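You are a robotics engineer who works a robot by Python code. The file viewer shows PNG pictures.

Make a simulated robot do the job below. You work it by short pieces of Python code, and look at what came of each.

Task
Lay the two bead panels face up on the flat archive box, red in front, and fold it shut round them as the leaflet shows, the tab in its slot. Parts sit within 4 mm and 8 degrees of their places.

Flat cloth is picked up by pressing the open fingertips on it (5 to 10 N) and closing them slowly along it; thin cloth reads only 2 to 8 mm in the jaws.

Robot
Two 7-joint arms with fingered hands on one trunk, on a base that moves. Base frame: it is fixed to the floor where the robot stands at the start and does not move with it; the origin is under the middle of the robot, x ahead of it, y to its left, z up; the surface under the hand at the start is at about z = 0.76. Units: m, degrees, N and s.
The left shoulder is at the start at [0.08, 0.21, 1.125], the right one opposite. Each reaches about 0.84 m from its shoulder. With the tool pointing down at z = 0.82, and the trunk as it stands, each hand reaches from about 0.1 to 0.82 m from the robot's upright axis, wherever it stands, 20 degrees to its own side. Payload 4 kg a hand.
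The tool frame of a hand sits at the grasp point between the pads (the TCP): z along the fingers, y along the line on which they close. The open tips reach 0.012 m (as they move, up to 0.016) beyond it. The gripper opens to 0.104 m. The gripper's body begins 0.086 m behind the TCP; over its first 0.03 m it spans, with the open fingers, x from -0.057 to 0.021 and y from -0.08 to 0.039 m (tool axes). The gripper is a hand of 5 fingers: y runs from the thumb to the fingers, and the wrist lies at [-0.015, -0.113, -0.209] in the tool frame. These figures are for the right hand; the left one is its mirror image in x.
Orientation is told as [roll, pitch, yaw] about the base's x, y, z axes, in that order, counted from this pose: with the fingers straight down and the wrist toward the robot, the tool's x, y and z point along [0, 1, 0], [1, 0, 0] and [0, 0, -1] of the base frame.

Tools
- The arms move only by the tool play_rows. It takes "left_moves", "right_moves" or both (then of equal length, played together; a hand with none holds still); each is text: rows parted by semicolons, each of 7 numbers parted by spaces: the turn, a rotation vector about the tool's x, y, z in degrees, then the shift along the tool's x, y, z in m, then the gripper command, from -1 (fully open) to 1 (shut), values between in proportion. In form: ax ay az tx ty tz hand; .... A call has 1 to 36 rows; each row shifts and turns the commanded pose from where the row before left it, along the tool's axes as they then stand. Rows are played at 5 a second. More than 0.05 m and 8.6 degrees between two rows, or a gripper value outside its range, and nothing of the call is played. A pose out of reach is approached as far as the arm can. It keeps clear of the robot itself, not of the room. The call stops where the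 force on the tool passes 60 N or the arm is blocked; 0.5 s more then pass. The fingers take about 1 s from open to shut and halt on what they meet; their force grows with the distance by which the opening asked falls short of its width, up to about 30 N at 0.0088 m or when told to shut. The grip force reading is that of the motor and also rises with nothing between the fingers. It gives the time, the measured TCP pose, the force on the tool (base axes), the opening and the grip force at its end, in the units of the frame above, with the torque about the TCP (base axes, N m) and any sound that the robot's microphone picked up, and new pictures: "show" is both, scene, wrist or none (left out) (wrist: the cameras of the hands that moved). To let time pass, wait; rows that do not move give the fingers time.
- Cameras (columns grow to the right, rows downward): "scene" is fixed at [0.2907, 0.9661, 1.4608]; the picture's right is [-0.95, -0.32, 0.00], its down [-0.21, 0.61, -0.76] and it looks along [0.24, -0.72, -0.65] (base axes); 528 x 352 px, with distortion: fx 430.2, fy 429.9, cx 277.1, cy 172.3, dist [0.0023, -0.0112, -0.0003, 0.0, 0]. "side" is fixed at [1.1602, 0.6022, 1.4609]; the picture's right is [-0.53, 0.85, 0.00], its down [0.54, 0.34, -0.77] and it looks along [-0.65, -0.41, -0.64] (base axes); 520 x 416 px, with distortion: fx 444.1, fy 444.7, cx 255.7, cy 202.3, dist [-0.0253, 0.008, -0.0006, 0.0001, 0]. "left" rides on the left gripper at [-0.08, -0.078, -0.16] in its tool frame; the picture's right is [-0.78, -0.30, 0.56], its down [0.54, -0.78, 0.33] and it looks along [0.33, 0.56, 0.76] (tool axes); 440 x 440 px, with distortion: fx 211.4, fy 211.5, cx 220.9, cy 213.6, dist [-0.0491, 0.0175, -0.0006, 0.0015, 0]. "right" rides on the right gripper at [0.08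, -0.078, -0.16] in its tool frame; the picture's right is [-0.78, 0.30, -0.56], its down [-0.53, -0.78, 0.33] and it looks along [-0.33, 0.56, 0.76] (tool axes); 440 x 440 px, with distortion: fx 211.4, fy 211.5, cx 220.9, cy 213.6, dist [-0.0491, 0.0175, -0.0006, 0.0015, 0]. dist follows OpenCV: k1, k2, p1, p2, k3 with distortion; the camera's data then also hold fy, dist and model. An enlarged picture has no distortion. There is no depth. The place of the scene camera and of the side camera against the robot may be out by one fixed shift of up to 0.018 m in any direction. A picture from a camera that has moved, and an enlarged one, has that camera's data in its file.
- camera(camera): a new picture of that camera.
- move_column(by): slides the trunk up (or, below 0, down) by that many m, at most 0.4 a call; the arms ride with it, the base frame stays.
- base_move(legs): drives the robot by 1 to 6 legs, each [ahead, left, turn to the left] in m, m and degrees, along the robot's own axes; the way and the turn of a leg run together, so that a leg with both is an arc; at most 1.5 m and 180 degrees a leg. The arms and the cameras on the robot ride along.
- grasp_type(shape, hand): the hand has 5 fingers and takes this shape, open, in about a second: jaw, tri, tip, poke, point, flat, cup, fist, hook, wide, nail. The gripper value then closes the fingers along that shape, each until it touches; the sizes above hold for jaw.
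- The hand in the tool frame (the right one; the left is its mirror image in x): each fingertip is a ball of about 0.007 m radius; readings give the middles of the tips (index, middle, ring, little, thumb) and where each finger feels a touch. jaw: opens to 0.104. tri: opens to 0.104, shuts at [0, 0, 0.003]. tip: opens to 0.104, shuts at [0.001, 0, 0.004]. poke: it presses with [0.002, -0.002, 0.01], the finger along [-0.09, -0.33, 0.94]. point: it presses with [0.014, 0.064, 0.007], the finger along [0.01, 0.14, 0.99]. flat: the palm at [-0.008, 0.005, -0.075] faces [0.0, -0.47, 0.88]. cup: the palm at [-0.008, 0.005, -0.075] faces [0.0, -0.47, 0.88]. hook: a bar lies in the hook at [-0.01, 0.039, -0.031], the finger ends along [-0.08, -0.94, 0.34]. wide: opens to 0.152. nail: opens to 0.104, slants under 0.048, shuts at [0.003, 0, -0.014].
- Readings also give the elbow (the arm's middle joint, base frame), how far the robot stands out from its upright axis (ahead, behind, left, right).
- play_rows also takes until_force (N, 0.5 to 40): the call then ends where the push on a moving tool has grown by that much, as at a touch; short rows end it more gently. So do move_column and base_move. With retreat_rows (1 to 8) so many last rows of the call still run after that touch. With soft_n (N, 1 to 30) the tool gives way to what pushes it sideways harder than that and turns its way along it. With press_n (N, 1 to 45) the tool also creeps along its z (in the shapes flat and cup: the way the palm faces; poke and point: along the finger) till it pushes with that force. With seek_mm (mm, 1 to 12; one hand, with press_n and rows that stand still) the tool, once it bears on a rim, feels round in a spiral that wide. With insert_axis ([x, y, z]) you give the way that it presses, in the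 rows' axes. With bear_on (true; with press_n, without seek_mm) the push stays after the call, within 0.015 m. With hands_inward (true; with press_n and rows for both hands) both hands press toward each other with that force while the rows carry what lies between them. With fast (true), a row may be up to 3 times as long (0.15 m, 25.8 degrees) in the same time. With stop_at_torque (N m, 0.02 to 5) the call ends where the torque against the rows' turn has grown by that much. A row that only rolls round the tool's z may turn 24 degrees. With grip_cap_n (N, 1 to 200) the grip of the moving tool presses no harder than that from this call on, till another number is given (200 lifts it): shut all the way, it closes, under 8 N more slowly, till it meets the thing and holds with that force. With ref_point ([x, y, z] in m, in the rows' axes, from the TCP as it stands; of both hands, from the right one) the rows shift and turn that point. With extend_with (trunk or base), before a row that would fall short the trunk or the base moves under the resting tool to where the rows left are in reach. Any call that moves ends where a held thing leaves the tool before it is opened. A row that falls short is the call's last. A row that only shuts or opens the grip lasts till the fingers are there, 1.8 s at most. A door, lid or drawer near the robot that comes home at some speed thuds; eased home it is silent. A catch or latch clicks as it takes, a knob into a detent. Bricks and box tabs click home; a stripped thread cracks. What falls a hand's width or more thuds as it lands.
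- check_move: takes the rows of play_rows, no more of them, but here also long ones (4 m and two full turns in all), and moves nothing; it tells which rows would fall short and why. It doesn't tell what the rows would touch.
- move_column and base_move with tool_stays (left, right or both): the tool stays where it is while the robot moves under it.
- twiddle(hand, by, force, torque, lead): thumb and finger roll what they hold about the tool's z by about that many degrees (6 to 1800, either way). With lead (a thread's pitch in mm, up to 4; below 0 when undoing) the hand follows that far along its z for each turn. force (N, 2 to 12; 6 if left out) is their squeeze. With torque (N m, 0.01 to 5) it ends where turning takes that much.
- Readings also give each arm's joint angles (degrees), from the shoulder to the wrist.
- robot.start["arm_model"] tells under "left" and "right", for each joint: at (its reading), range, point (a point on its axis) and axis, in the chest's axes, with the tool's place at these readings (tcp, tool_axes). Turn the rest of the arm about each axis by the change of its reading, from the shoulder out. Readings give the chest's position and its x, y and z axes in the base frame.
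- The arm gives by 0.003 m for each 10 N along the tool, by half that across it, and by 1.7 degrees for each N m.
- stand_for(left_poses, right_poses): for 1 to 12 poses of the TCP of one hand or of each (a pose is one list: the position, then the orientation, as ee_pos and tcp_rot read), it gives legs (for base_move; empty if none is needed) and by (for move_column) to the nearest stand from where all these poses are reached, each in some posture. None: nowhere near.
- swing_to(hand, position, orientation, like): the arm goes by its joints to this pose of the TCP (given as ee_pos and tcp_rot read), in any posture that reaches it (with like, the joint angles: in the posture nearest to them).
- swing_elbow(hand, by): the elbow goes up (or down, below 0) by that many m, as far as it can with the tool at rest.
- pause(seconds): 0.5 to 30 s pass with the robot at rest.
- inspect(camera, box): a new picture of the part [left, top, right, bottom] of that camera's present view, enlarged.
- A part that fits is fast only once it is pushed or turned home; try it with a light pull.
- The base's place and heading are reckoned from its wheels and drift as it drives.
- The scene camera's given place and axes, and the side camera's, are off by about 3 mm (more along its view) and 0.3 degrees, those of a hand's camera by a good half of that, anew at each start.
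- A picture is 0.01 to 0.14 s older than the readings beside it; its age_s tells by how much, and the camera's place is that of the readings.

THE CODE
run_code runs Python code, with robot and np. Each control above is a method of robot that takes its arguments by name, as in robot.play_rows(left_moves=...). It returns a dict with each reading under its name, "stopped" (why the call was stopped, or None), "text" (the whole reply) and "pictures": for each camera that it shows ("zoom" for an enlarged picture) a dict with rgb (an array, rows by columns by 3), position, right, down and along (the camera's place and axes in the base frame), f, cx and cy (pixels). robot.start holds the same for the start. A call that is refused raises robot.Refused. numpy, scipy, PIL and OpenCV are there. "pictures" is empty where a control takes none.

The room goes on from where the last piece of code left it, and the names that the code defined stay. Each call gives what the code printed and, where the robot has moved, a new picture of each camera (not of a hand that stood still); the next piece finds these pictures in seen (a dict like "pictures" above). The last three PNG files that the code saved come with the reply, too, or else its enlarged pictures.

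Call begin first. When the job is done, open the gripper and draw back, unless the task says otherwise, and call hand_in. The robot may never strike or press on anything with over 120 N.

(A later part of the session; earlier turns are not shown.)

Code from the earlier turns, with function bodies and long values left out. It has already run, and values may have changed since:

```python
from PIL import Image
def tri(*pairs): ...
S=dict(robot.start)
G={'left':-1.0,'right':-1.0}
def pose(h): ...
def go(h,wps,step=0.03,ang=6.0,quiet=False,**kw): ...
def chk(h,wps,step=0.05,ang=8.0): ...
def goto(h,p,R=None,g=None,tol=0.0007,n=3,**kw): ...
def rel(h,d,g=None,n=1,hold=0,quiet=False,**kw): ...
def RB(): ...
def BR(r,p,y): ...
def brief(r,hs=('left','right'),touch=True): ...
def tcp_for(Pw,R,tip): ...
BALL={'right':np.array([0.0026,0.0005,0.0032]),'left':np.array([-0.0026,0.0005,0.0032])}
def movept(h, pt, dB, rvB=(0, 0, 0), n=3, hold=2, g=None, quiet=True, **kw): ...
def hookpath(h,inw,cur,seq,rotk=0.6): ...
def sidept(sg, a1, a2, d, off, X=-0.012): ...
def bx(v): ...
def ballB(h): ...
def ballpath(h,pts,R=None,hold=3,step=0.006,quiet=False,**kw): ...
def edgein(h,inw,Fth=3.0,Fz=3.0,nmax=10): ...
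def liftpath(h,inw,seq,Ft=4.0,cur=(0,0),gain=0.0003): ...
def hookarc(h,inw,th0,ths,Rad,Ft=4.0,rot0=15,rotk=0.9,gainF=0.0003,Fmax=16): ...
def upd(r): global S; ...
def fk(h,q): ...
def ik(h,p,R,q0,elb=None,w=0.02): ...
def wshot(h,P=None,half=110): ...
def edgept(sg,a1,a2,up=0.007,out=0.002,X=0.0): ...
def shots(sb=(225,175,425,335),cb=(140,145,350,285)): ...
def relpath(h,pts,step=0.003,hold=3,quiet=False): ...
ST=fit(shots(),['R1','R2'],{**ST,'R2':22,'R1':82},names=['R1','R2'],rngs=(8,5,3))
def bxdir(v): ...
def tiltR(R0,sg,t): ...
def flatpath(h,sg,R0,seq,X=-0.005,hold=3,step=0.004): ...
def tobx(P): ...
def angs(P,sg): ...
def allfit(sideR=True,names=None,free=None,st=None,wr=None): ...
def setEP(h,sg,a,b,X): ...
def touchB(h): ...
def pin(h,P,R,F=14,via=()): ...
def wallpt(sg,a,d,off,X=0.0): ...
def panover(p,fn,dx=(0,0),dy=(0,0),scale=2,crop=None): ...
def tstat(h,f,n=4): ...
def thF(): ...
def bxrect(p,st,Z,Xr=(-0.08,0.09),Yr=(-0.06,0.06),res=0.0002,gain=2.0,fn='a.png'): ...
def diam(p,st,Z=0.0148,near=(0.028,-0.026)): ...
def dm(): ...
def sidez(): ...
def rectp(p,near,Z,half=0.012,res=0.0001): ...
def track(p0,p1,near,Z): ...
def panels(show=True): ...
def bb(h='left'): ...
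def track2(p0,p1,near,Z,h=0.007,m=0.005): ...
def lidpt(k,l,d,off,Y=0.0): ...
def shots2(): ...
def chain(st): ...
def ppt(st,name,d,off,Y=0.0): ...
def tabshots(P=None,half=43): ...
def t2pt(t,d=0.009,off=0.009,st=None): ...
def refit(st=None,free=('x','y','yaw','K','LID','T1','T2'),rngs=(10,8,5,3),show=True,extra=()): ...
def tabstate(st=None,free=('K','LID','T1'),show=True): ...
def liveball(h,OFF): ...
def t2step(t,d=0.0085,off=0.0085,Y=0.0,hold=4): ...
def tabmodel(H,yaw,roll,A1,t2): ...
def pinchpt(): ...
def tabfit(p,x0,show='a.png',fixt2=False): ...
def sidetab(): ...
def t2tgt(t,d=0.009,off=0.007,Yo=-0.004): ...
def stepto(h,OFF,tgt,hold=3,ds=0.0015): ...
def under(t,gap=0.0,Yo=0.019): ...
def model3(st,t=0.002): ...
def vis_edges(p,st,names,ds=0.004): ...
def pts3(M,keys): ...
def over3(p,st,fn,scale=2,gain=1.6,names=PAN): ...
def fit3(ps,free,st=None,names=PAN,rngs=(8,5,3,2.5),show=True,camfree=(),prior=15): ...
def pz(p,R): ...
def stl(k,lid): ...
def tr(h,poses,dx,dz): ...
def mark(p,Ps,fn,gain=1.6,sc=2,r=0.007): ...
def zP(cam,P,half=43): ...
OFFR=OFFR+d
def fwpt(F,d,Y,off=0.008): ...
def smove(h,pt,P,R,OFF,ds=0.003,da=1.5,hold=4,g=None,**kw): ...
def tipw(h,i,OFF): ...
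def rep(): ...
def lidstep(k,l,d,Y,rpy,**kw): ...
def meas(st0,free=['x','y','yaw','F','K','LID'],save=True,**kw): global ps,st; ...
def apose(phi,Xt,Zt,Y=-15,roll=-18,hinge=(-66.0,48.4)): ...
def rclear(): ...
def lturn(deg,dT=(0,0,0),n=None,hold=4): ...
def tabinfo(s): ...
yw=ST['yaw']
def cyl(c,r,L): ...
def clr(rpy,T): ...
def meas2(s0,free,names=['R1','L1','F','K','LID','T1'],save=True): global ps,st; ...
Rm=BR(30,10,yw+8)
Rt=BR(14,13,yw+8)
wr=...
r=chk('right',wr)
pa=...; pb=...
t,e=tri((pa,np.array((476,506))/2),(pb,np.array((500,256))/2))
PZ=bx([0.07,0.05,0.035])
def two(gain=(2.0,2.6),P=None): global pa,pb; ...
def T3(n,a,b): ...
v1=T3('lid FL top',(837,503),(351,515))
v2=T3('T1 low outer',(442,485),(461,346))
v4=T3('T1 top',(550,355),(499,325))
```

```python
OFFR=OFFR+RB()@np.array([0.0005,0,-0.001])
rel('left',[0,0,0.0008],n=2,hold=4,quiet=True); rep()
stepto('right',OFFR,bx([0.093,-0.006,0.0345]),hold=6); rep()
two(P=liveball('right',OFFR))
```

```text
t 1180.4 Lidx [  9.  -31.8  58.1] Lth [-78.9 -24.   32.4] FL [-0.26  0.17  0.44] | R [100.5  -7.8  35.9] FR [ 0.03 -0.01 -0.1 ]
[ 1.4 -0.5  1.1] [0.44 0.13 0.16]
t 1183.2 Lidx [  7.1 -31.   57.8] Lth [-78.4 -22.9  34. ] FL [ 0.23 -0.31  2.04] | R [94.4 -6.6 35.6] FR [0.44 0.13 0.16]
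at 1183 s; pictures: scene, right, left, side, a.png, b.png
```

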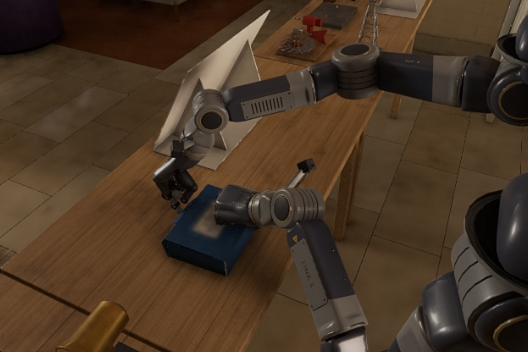

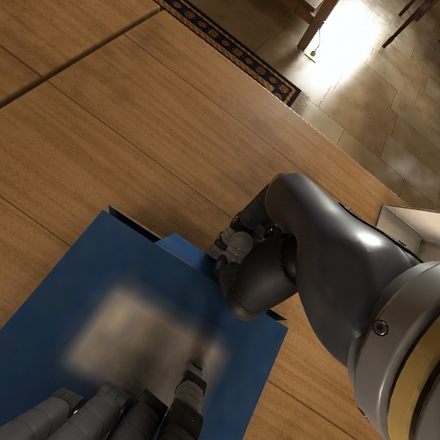

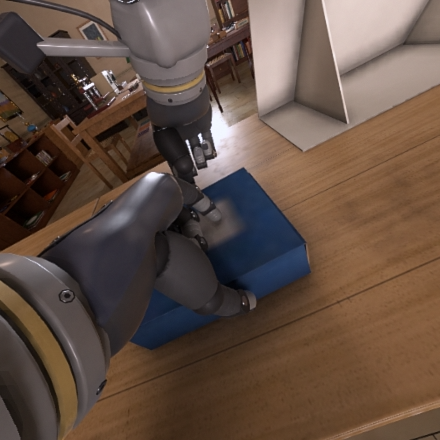

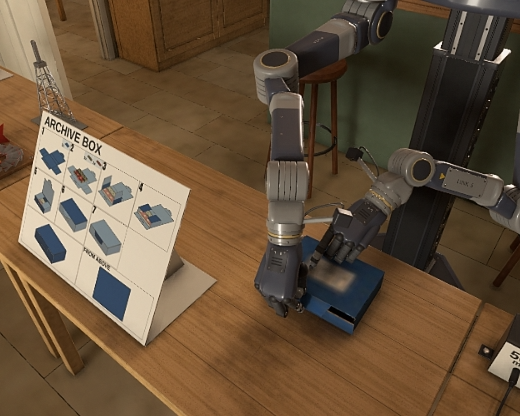

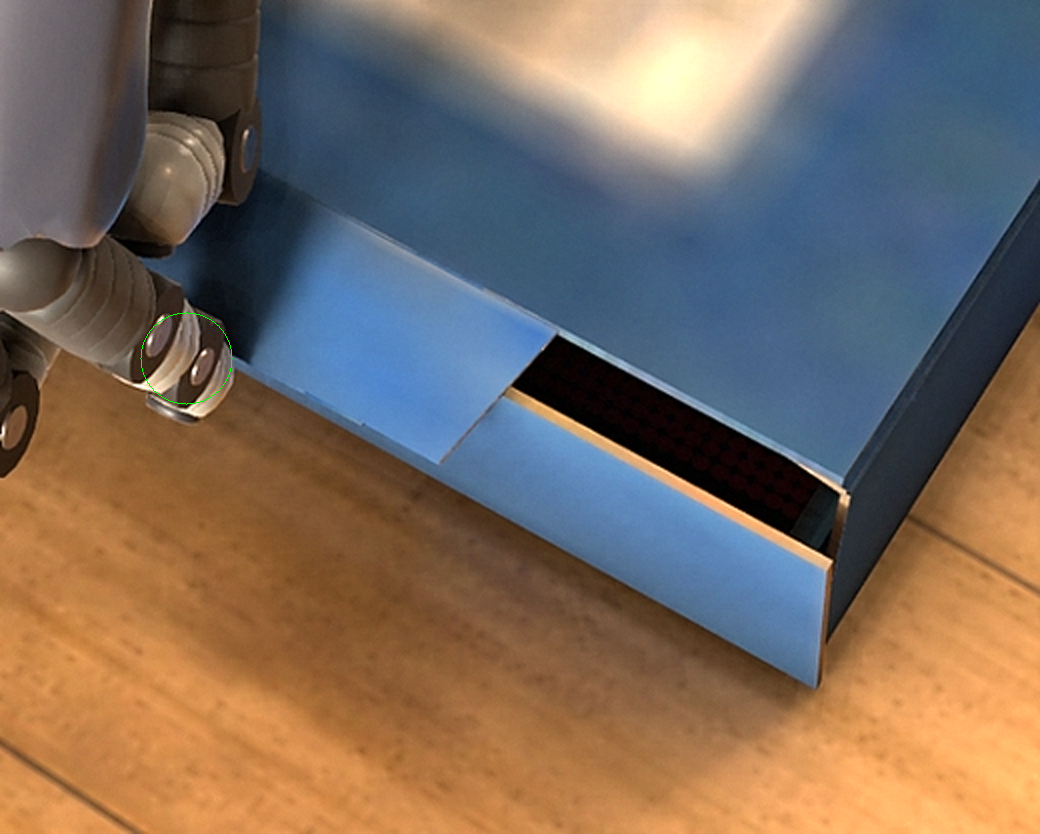

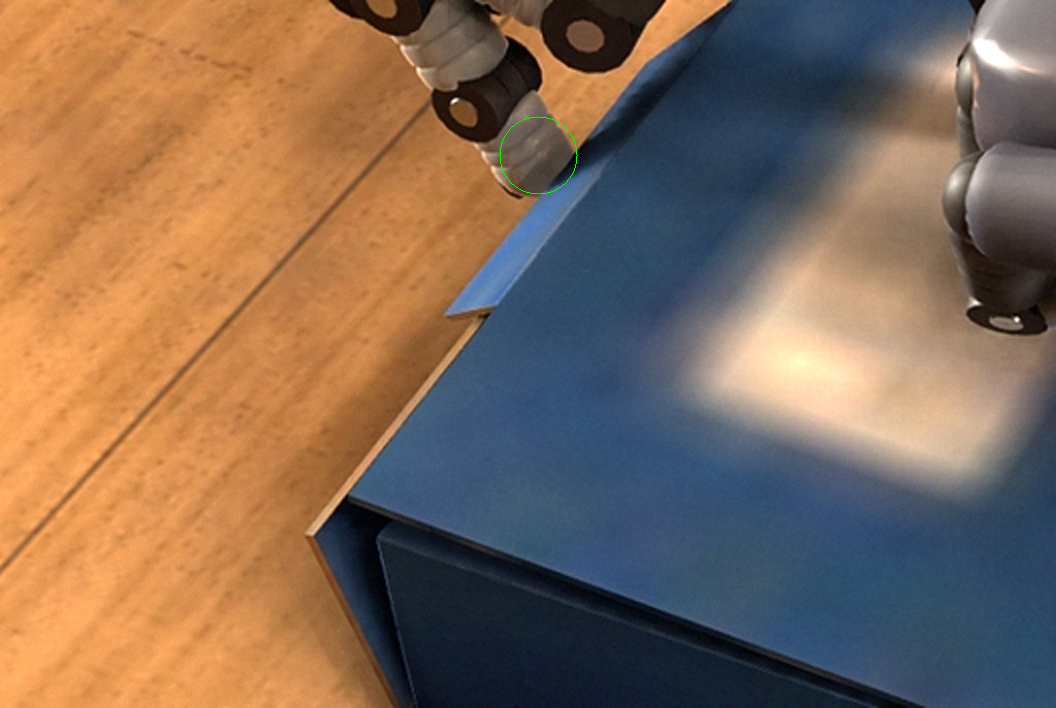

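```python
v1=T3('lid FL top',(843,484),(348,495)); v2=T3('T1 low outer',(439,463),(444,316)); v3=T3('wall top outer',(826,568),(306,535)); v4=T3('T1 top',(556,332),(498,305))
print(np.degrees(np.arctan2(v4[2]-v2[2],v2[0]-v4[0])), np.degrees(np.arctan2(v3[2],v3[0]-66.3)))
brief(S); print(S['left_fingertips'],G)
```

```text
lid FL top [70.4 87.9 53.2] 0.5
T1 low outer [88.8 33.9 35.3] 0.2
wall top outer [78.2 90.7 43.4] 0.1
T1 top [70.3 41.5 52.9] 0.3
43.57186919609846 74.66671520694644
t=1183.2 stop=
 left B=[-22.4, -55.5, 50.1] rot=[-15.7, -15.7, -1.7] F=[0.23, -0.31, 2.04] w=0.0747 g=0.1 elb=[0.25, 0.7, 0.84]
   touch(B) [[26.0, -55.2, 52.5], None, None, None, None]
 right B=[105.5, -33.6, 37.1] rot=[14.1, 12.7, 10.5] F=[0.44, 0.13, 0.16] w=0.0002 g=0.2 elb=[0.38, 0.16, 1.07]
   touch(B) [[99.0, -30.3, 34.6], None, None, None, None]
  stops so far: 1
[[-0.0003, 0.0439, 0.0038], [0.0092, -0.0039, -0.0475], [0.025, -0.0076, -0.055], [0.0373, -0.0077, -0.0623], [0.0006, -0.0452, 0.0032]] {'left': -0.4423076923076923, 'right': 1}
at 1183 s; pictures: none, as the robot has not moved
```

```python
BR_=BALL['right']
smove('right',BR_,bx([0.104,-0.010,0.034]),Rt,OFFR,hold=0)
smove('right',BR_,bx([0.100,-0.060,0.032]),Rt,OFFR,ds=0.005,hold=3); rep()
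stepto('right',OFFR,fwpt(72,0.034,-0.060),hold=3); rep()
stepto('right',OFFR,fwpt(80,0.033,-0.060),hold=4); rep()
stepto('right',OFFR,fwpt(86,0.033,-0.060),hold=5); rep(); print(S.get('left_touch'),S.get('right_touch'))
two()
```

```text
t 1187.6 Lidx [  6.2 -32.9  56.2] Lth [-79.6 -24.1  32.9] FL [-0.05  0.16  0.4 ] | R [100.3 -61.4  33.6] FR [ 0.14 -0.07  0.  ]
[ 0.4  0.2 -0. ] [0.31 0.03 0.18]
t 1190.7 Lidx [  8.2 -34.3  57.4] Lth [-78.9 -25.8  33.4] FL [-0.25  0.04  0.92] | R [ 83.9 -59.8  31.3] FR [0.31 0.03 0.18]
[ 2.2 -1.7 -1.4] [0.56 0.06 0.21]
t 1192.8 Lidx [  6.9 -34.4  56.4] Lth [-78.8 -25.6  33.2] FL [-0.23 -0.03  0.74] | R [ 81.1 -61.8  31.2] FR [0.56 0.06 0.21]
[0.9 0.8 3.2] [ 0.8  -0.25 -0.26]
t 1194.8 Lidx [  8.  -33.6  57. ] Lth [-78.8 -25.7  33.1] FL [-0.21  0.01  0.21] | R [ 76.5 -59.3  37. ] FR [ 0.8  -0.25 -0.26]
None [[0.0027, -0.0058, 0.0034], None, None, None, None]
at 1195 s; pictures: scene, right, side, a.png, b.png
```

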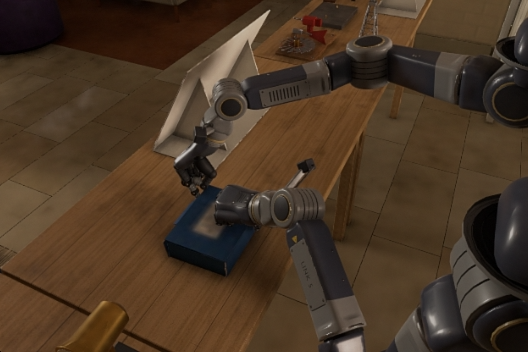

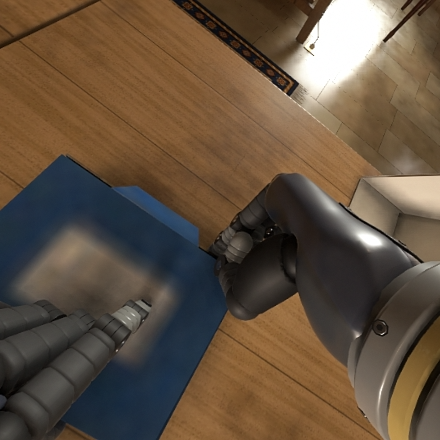

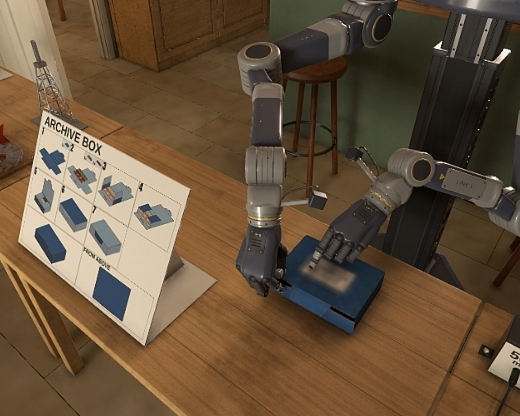

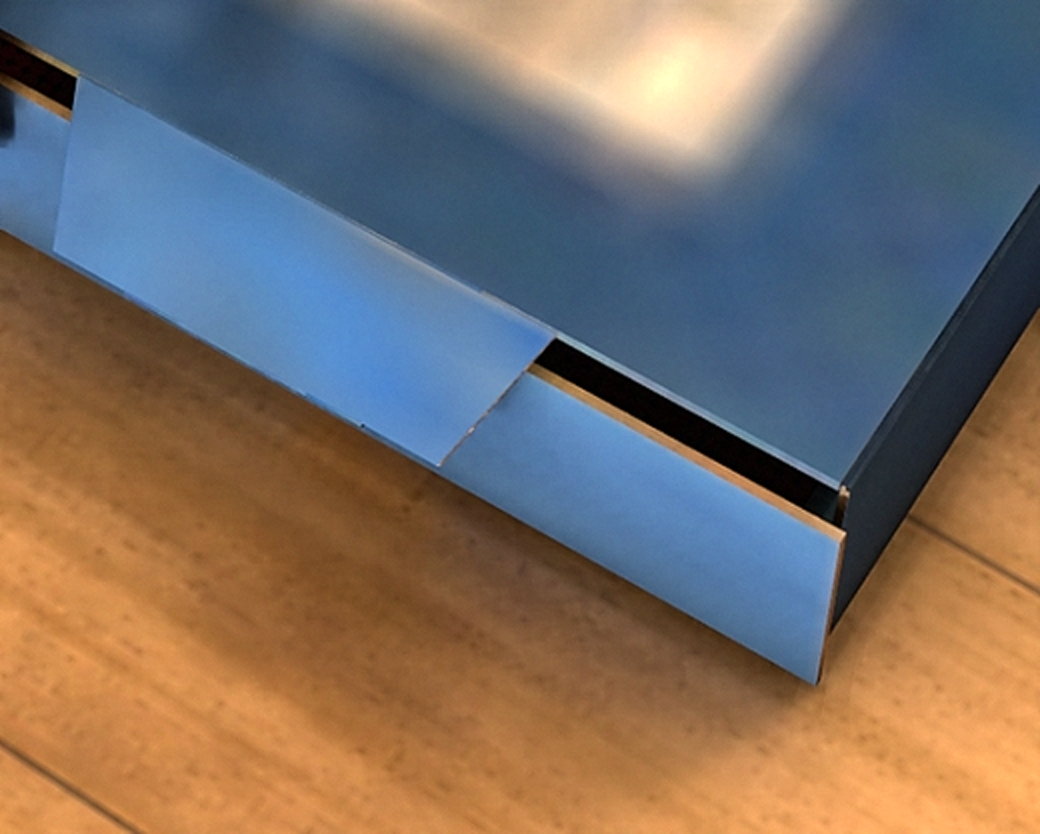

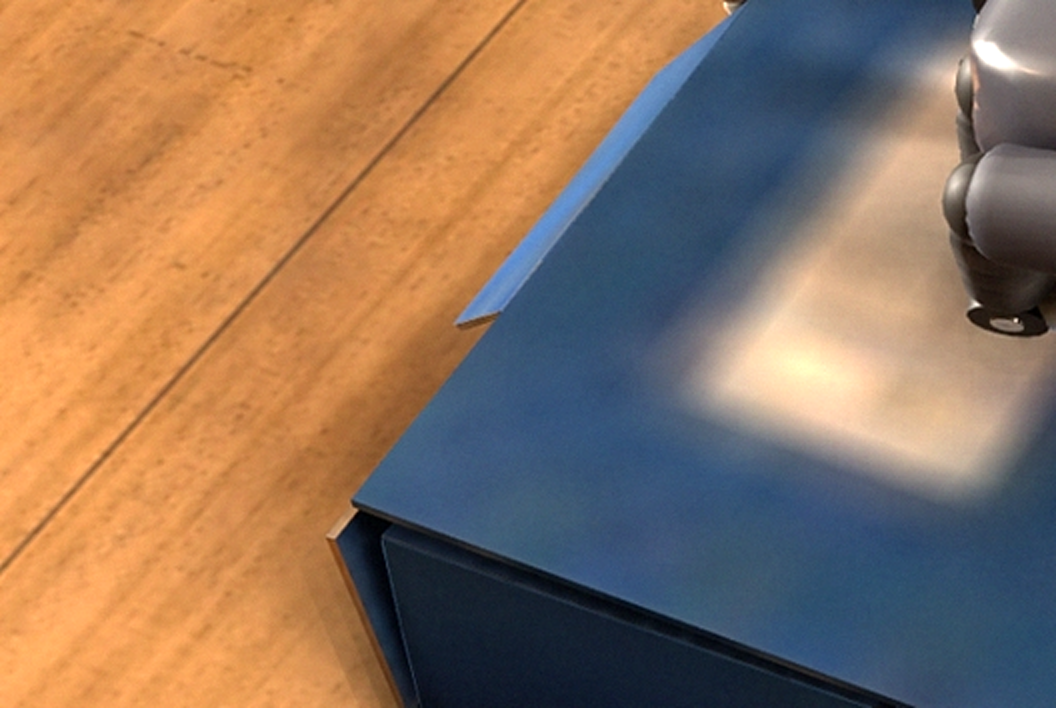

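```python
def corn(a,b):
    v=[T3(n,x,y) for n,x,y in zip(('lid FL top','T1 low outer','wall top outer','T1 top'),a,b)]
    print('T1',np.degrees(np.arctan2(v[3][2]-v[1][2],v[1][0]-v[3][0])).round(1),'F',np.degrees(np.arctan2(v[2][2],v[2][0]-66.3)).round(1))
corn([(840,487),(440,466),(841,541),(556,336)],[(352,500),(455,324),(326,539),(502,311)])
rel('right',bxdir([-0.002,0,-0.002]),n=3,hold=3,quiet=True); rep()
rel('left',[0,0,-0.0014],n=3,hold=5,quiet=True); rep(); brief(S)
two()
```

```text
lid FL top [70.1 87.5 51.7] 0.5
T1 low outer [87.5 33.4 33. ] 0.4
wall top outer [73.8 90.9 44.7] 0.1
T1 top [69.9 41.4 51.4] 0.4
T1 46.3 F 80.5
t 1196.3 Lidx [  6.2 -34.3  56.4] Lth [-78.7 -25.7  33.3] FL [-0.17 -0.09  0.44] | R [ 74.4 -60.   34.1] FR [ 0.48  0.17 -0.79]
t 1198.4 Lidx [  7.5 -33.2  56.1] Lth [-78.9 -24.7  32.2] FL [-0.16 -0.14  0.63] | R [ 73.7 -58.6  34.5] FR [ 0.4  -0.07 -0.12]
t=1198.4 stop=
 left B=[-22.8, -57.4, 48.3] rot=[-15.9, -15.7, -1.7] F=[-0.16, -0.14, 0.63] w=0.0768 g=0.1 elb=[0.25, 0.7, 0.83]
   touch(B) [[21.4, -60.0, 50.4], None, None, None, None]
 right B=[90.0, -87.3, 35.8] rot=[13.9, 13.3, 11.0] F=[0.4, -0.07, -0.12] w=0.0002 g=0.0 elb=[0.36, 0.11, 1.06]
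   touch(B) [[82.0, -85.8, 35.1], None, None, None, None]
  stops so far: 1
at 1198 s; pictures: scene, side, a.png, b.png
```

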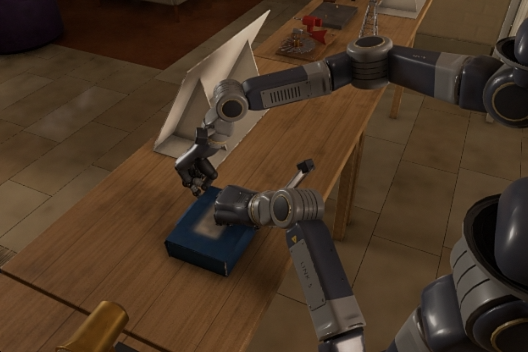

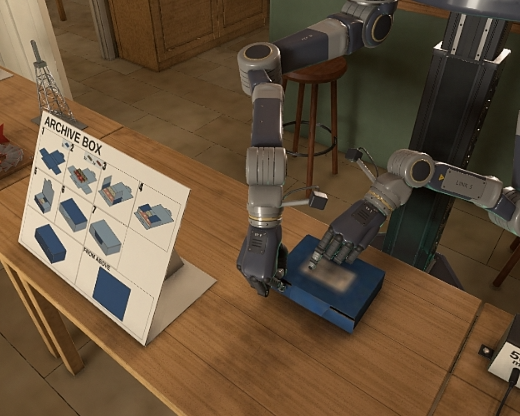

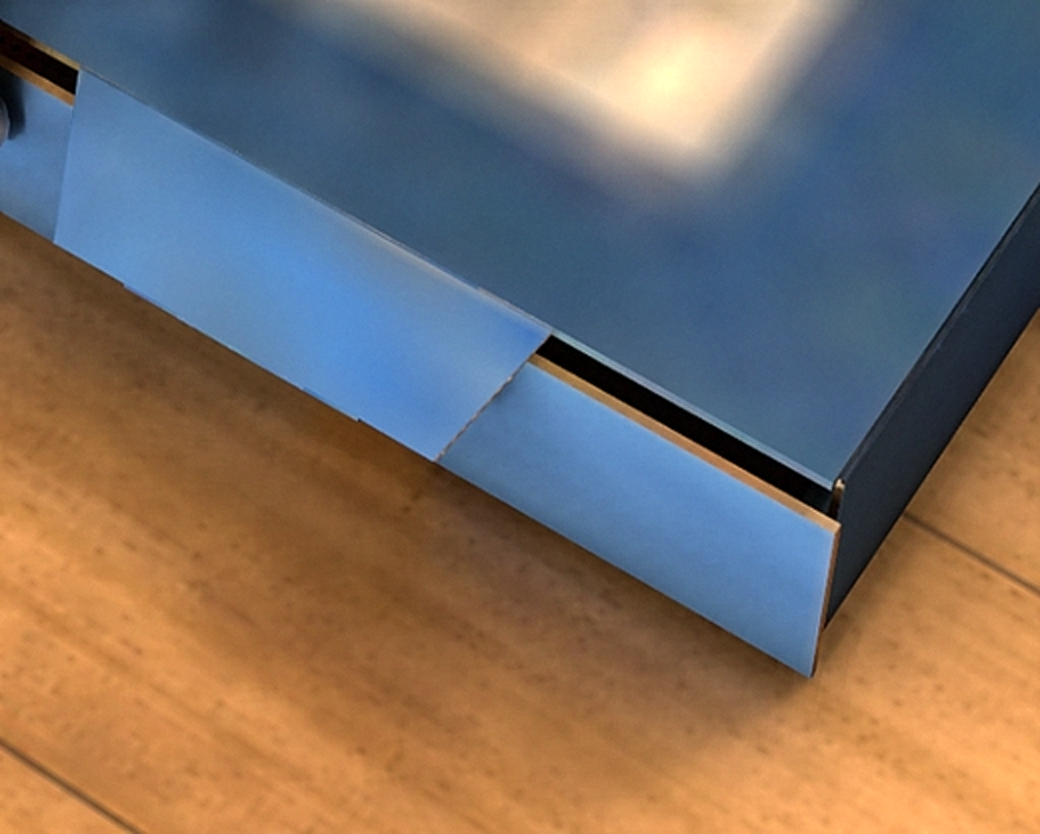

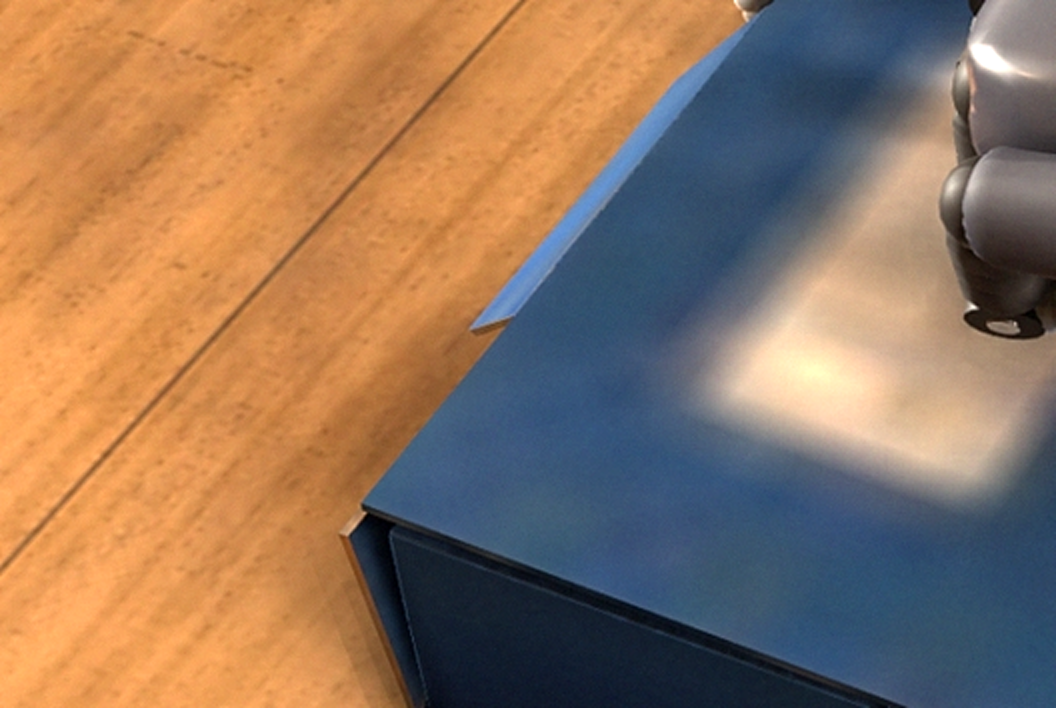

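```python
s0=dict(ST); s0.update(F=82,LID=88.4,T1=47,K=90.6)
ps=shots(sb=(260,215,400,335),cb=(150,170,290,280)); st=fit3(ps,['x','y','yaw','F','K'],st=s0,show=False,names=['L1','F','K'])
ST.update({k:st[k] for k in ('x','y','yaw','F')})
corn([(833,484),(435,461),(835,532),(552,331)],[(361,504),(469,328),(339,535),(514,316)]); rep()
over3(ps[0],st,'a.png',names=['L1','F','K','LID','T1']); over3(ps[1],st,'b.png',names=['L1','F','K','LID','T1'])
```

```text
{'x': 11.6, 'y': -26.3, 'z': 0.0, 'yaw': 1.5, 'R1': 87.4, 'R2': 82.9, 'L1': 89.7, 'L2': 85.3, 'F': 81.4, 'K': 89.4, 'LID': 88.4, 'T1': 47, 'T2': 97.4} med 0.42
lid FL top [69.2 87.8 50.2] 0.3
T1 low outer [87.3 33.8 31.2] 0.4
wall top outer [72.5 90.9 44.4] 0.1
T1 top [69.5 41.7 49.9] 0.2
T1 46.4 F 82.1
t 1198.4 Lidx [ 10.6 -33.3  56.1] Lth [-76.  -27.1  32.2] FL [-0.16 -0.14  0.63] | R [ 77.4 -57.   34.5] FR [ 0.4  -0.07 -0.12]
at 1198 s; pictures: a.png, b.png
```

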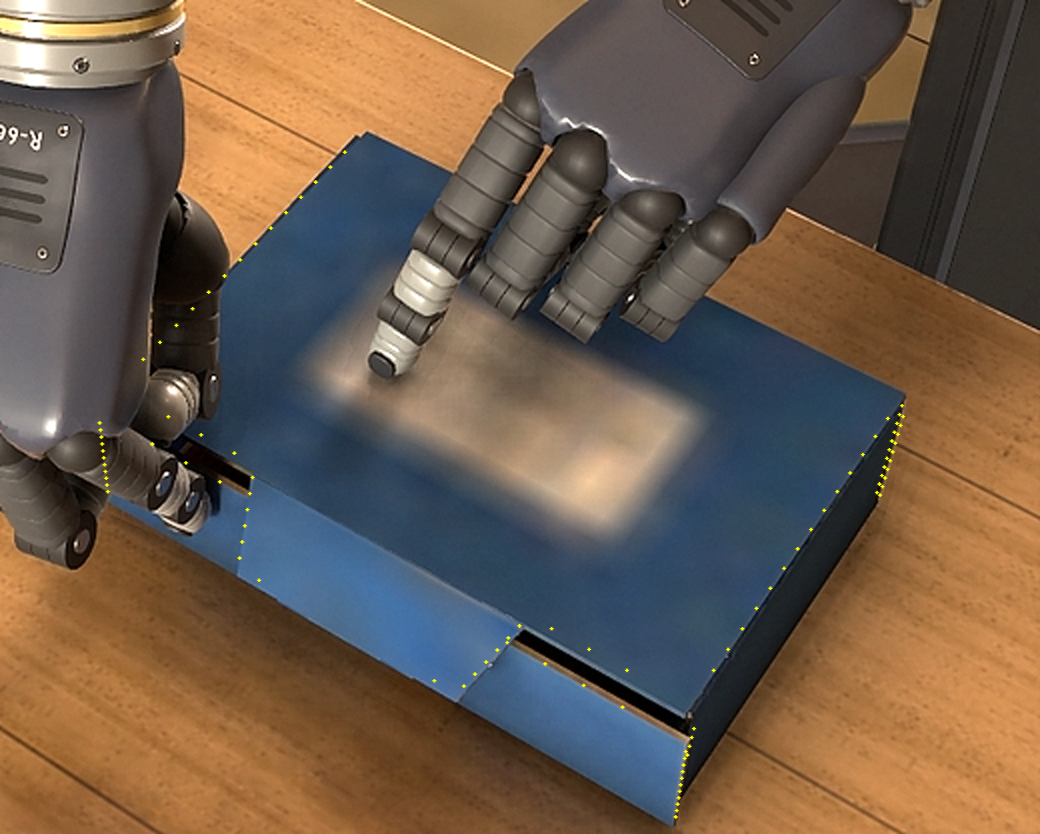

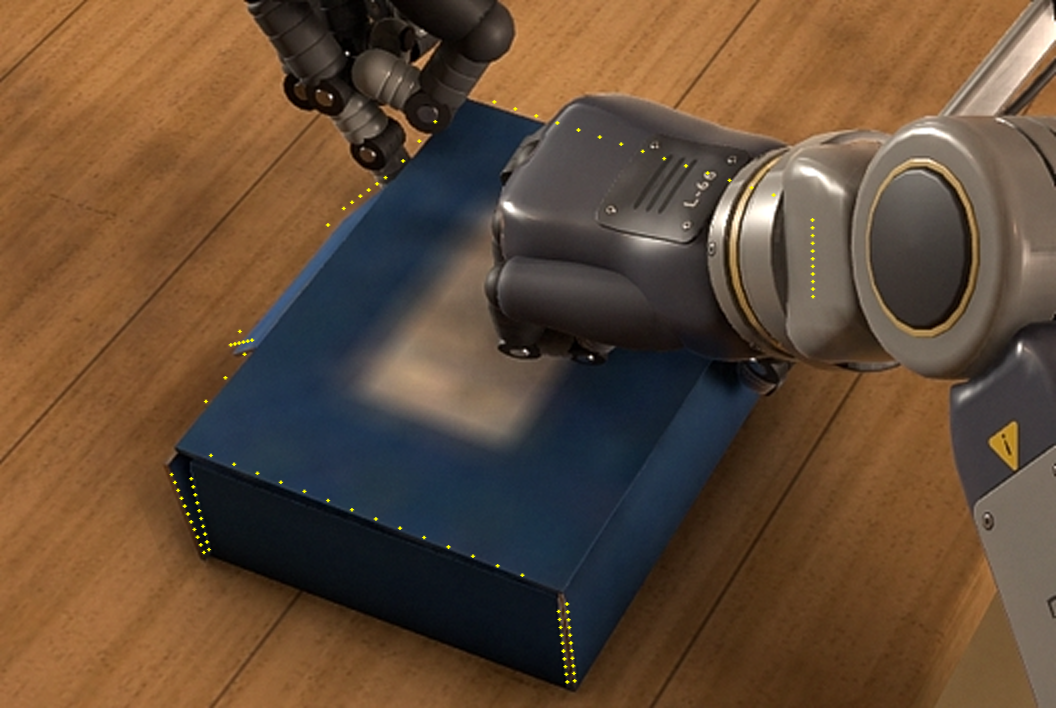

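```python
rel('right',bxdir([0.006,0,0]),n=5,hold=0,quiet=True)
smove('right',BR_,bx([0.100,-0.056,0.037]),Rt,OFFR,ds=0.004,hold=0)
smove('right',BR_,bx([0.100,-0.014,0.038]),Rt,OFFR,ds=0.005,hold=3); rep()
def rto(X,Y,Z,hold=5):
    dv=bx(np.array([X,Y,Z])/1000)-(pose('right')[0]+pose('right')[1]@BR_+OFFR)
    r=rel('right',dv,n=max(2,int(np.linalg.norm(dv)/0.001)+1),hold=hold,quiet=True); rep()
    print('    ',S['left_width'],'Lt',[i for i,t in enumerate(S.get('left_touch') or []) if t is not None],'Rt',S.get('right_touch'),{k:r[k] for k in r if 'sound' in k or 'hear' in k})
    return r
for X in (93,90,87.5): rto(X,-14,38)
two()
```

```text
t 1203.6 Lidx [ 11.2 -33.4  55.8] Lth [-76.2 -27.2  32.5] FL [ 0.2  -0.18  1.47] | R [100.2 -12.5  37.2] FR [-0.1  -0.36 -0.12]
t 1206.1 Lidx [ 10.  -31.3  55. ] Lth [-76.1 -26.9  32.6] FL [-0.15  0.47  1.77] | R [ 93.4 -11.5  39. ] FR [ 0.04 -0.11  0.01]
     0.0768 Lt [0] Rt None {}
t 1207.9 Lidx [  9.9 -31.5  55.1] Lth [-76.2 -27.   32.7] FL [-0.6  -0.33  1.8 ] | R [ 91.7 -12.6  37. ] FR [0.19 0.13 0.1 ]
     0.0759 Lt [0] Rt [[0.0029, -0.0029, 0.0093], None, None, None, None] {}
t 1209.6 Lidx [ 10.3 -32.3  55.3] Lth [-75.9 -26.6  31.2] FL [-0.62 -0.53  1.82] | R [ 89.4 -14.4  34.5] FR [0.25 0.16 0.11]
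     0.0759 Lt [0] Rt [[0.0015, -0.0033, 0.0082], None, None, None, None] {}
at 1210 s; pictures: scene, right, side, a.png, b.png
```

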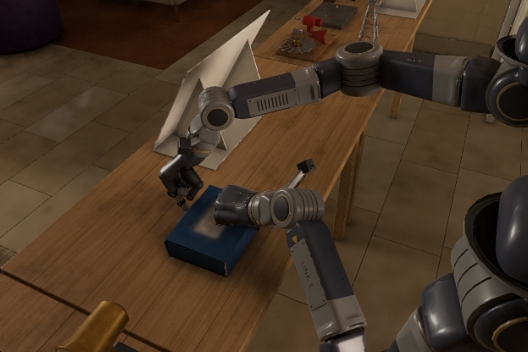

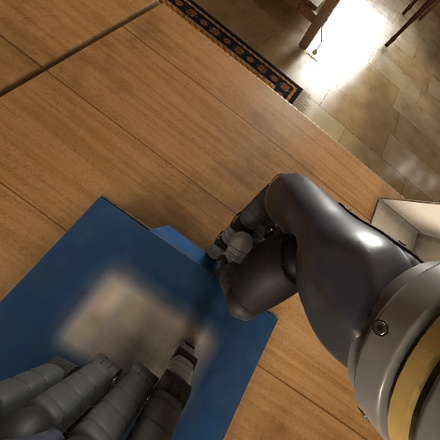

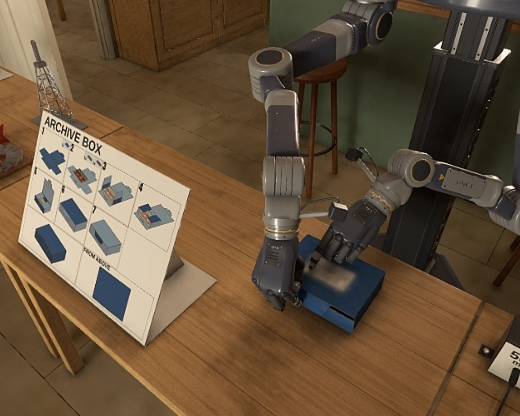

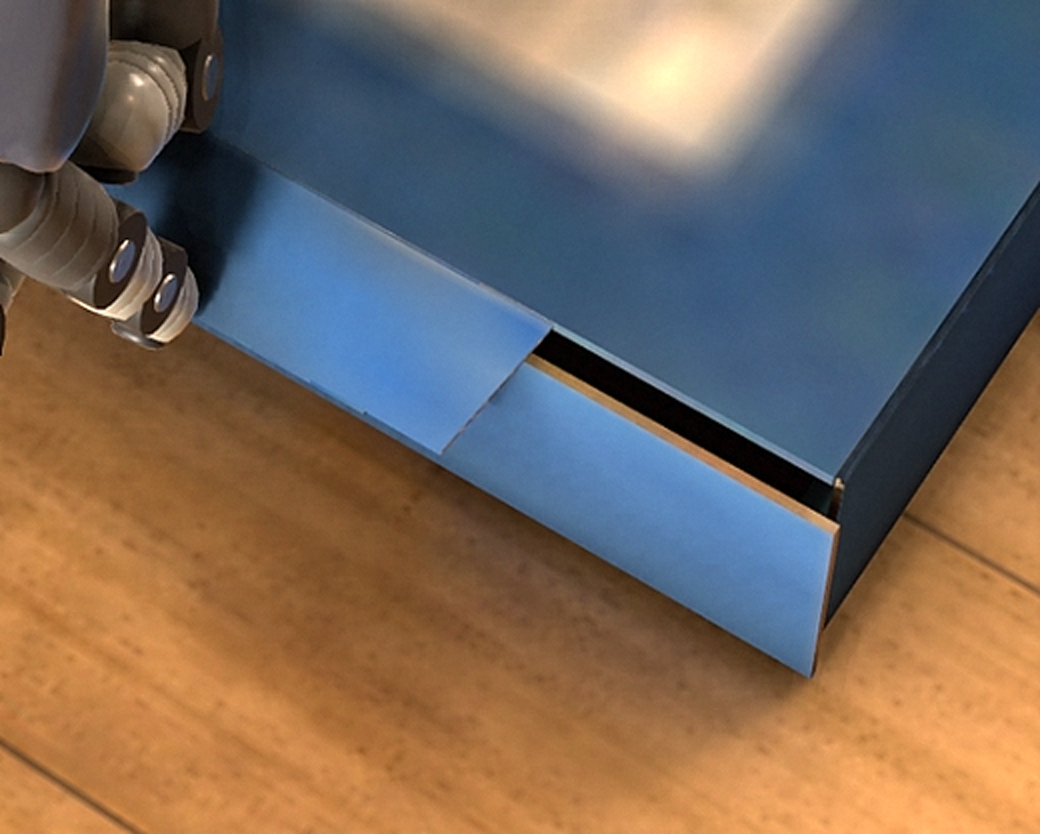

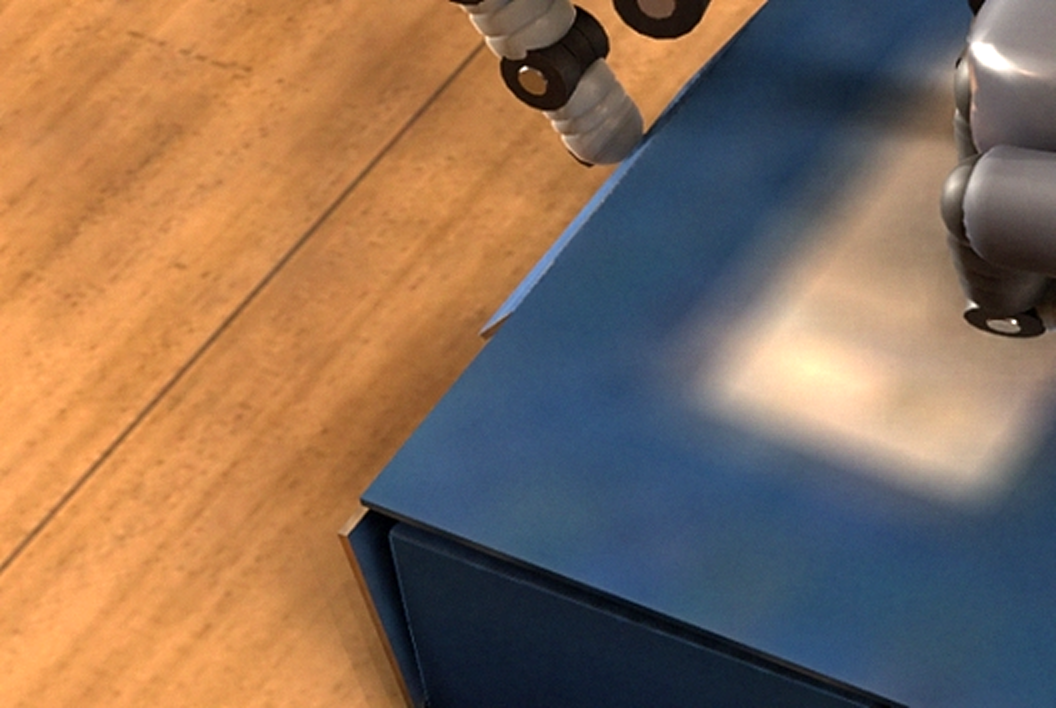

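```python
corn([(835,480),(441,454),(835,532),(553,326)],[(360,499),(480,333),(339,535),(514,311)])
rel('left',[0,0,-0.001],n=3,hold=5,quiet=True); rep(); print(S['left_width'],S.get('left_touch'))
two()
```

```text
lid FL top [69.2 87.9 51.4] 0.4
T1 low outer [85.2 33.7 30.6] 0.5
wall top outer [72.5 90.9 44.4] 0.1
T1 top [69.4 41.6 51. ] 0.3
T1 52.2 F 82.1
t 1211.3 Lidx [ 10.6 -32.4  54.9] Lth [-75.6 -26.6  31.4] FL [-0.96  0.02  2.77] | R [ 88.  -15.5  35.6] FR [0.88 0.33 0.35]
0.0759 [[0.0047, 0.0479, 0.0099], None, None, None, None]
at 1211 s; pictures: scene, side, a.png, b.png
```

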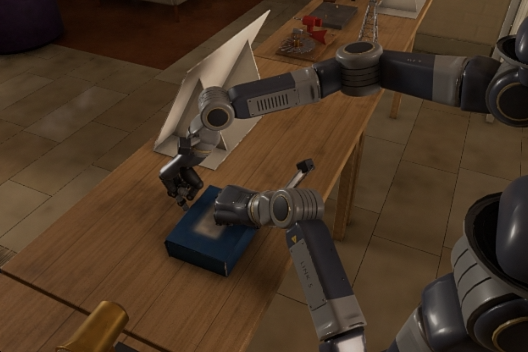

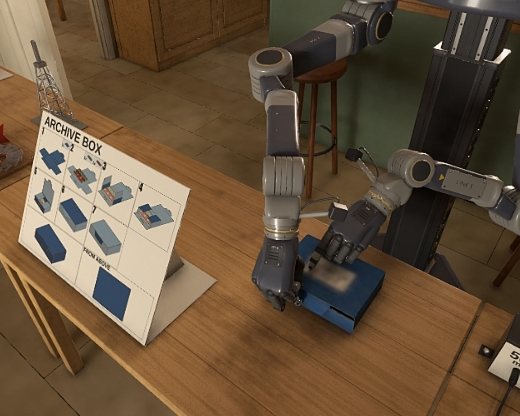

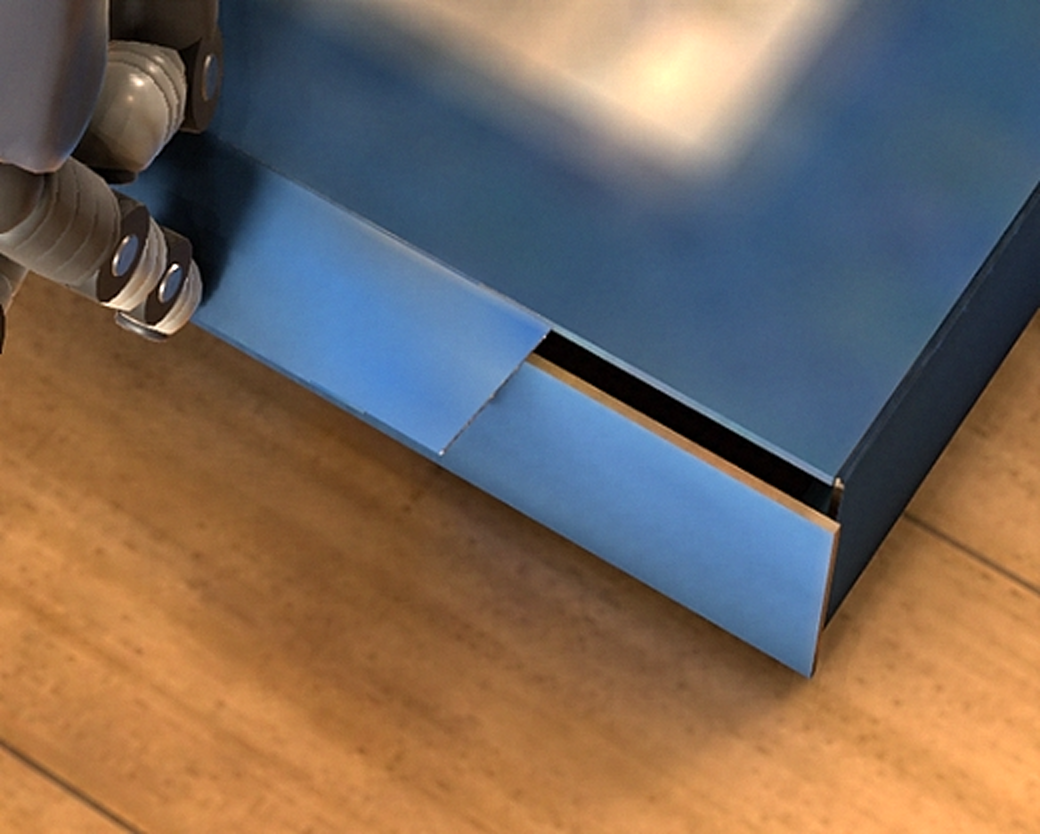

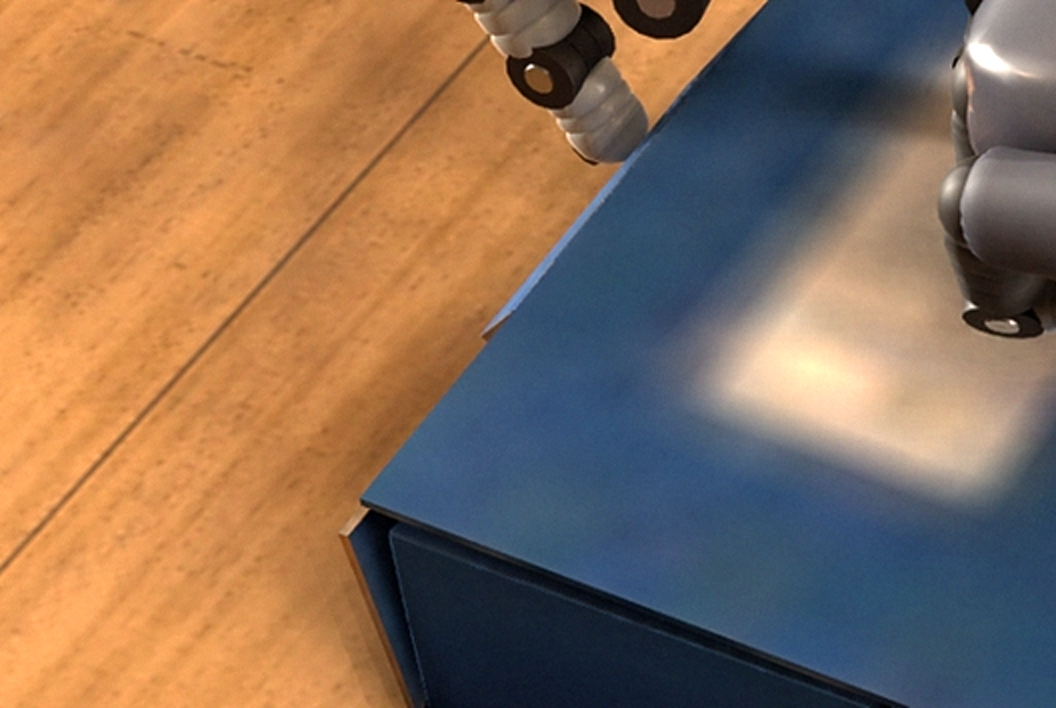

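```python
for X in (85.5,83.5): rto(X,-14,38)
two()
```

```text
t 1213.2 Lidx [ 10.5 -32.6  55.1] Lth [-75.5 -26.4  31.5] FL [ 0.22 -0.29  2.  ] | R [ 86.9 -12.6  40.9] FR [ 0.71  0.03 -0.16]
     0.0772 Lt [0] Rt [[0.0016, -0.0042, 0.008], None, None, None, None] {}
t 1215.5 Lidx [ 10.5 -32.8  54.5] Lth [-75.6 -26.7  31. ] FL [0.16 0.13 1.29] | R [ 84.2 -13.7  36.8] FR [0.35 0.19 0.14]
     0.0759 Lt [0] Rt [[0.0011, -0.0042, 0.0067], None, None, None, None] {}
at 1215 s; pictures: scene, right, side, a.png, b.png
```

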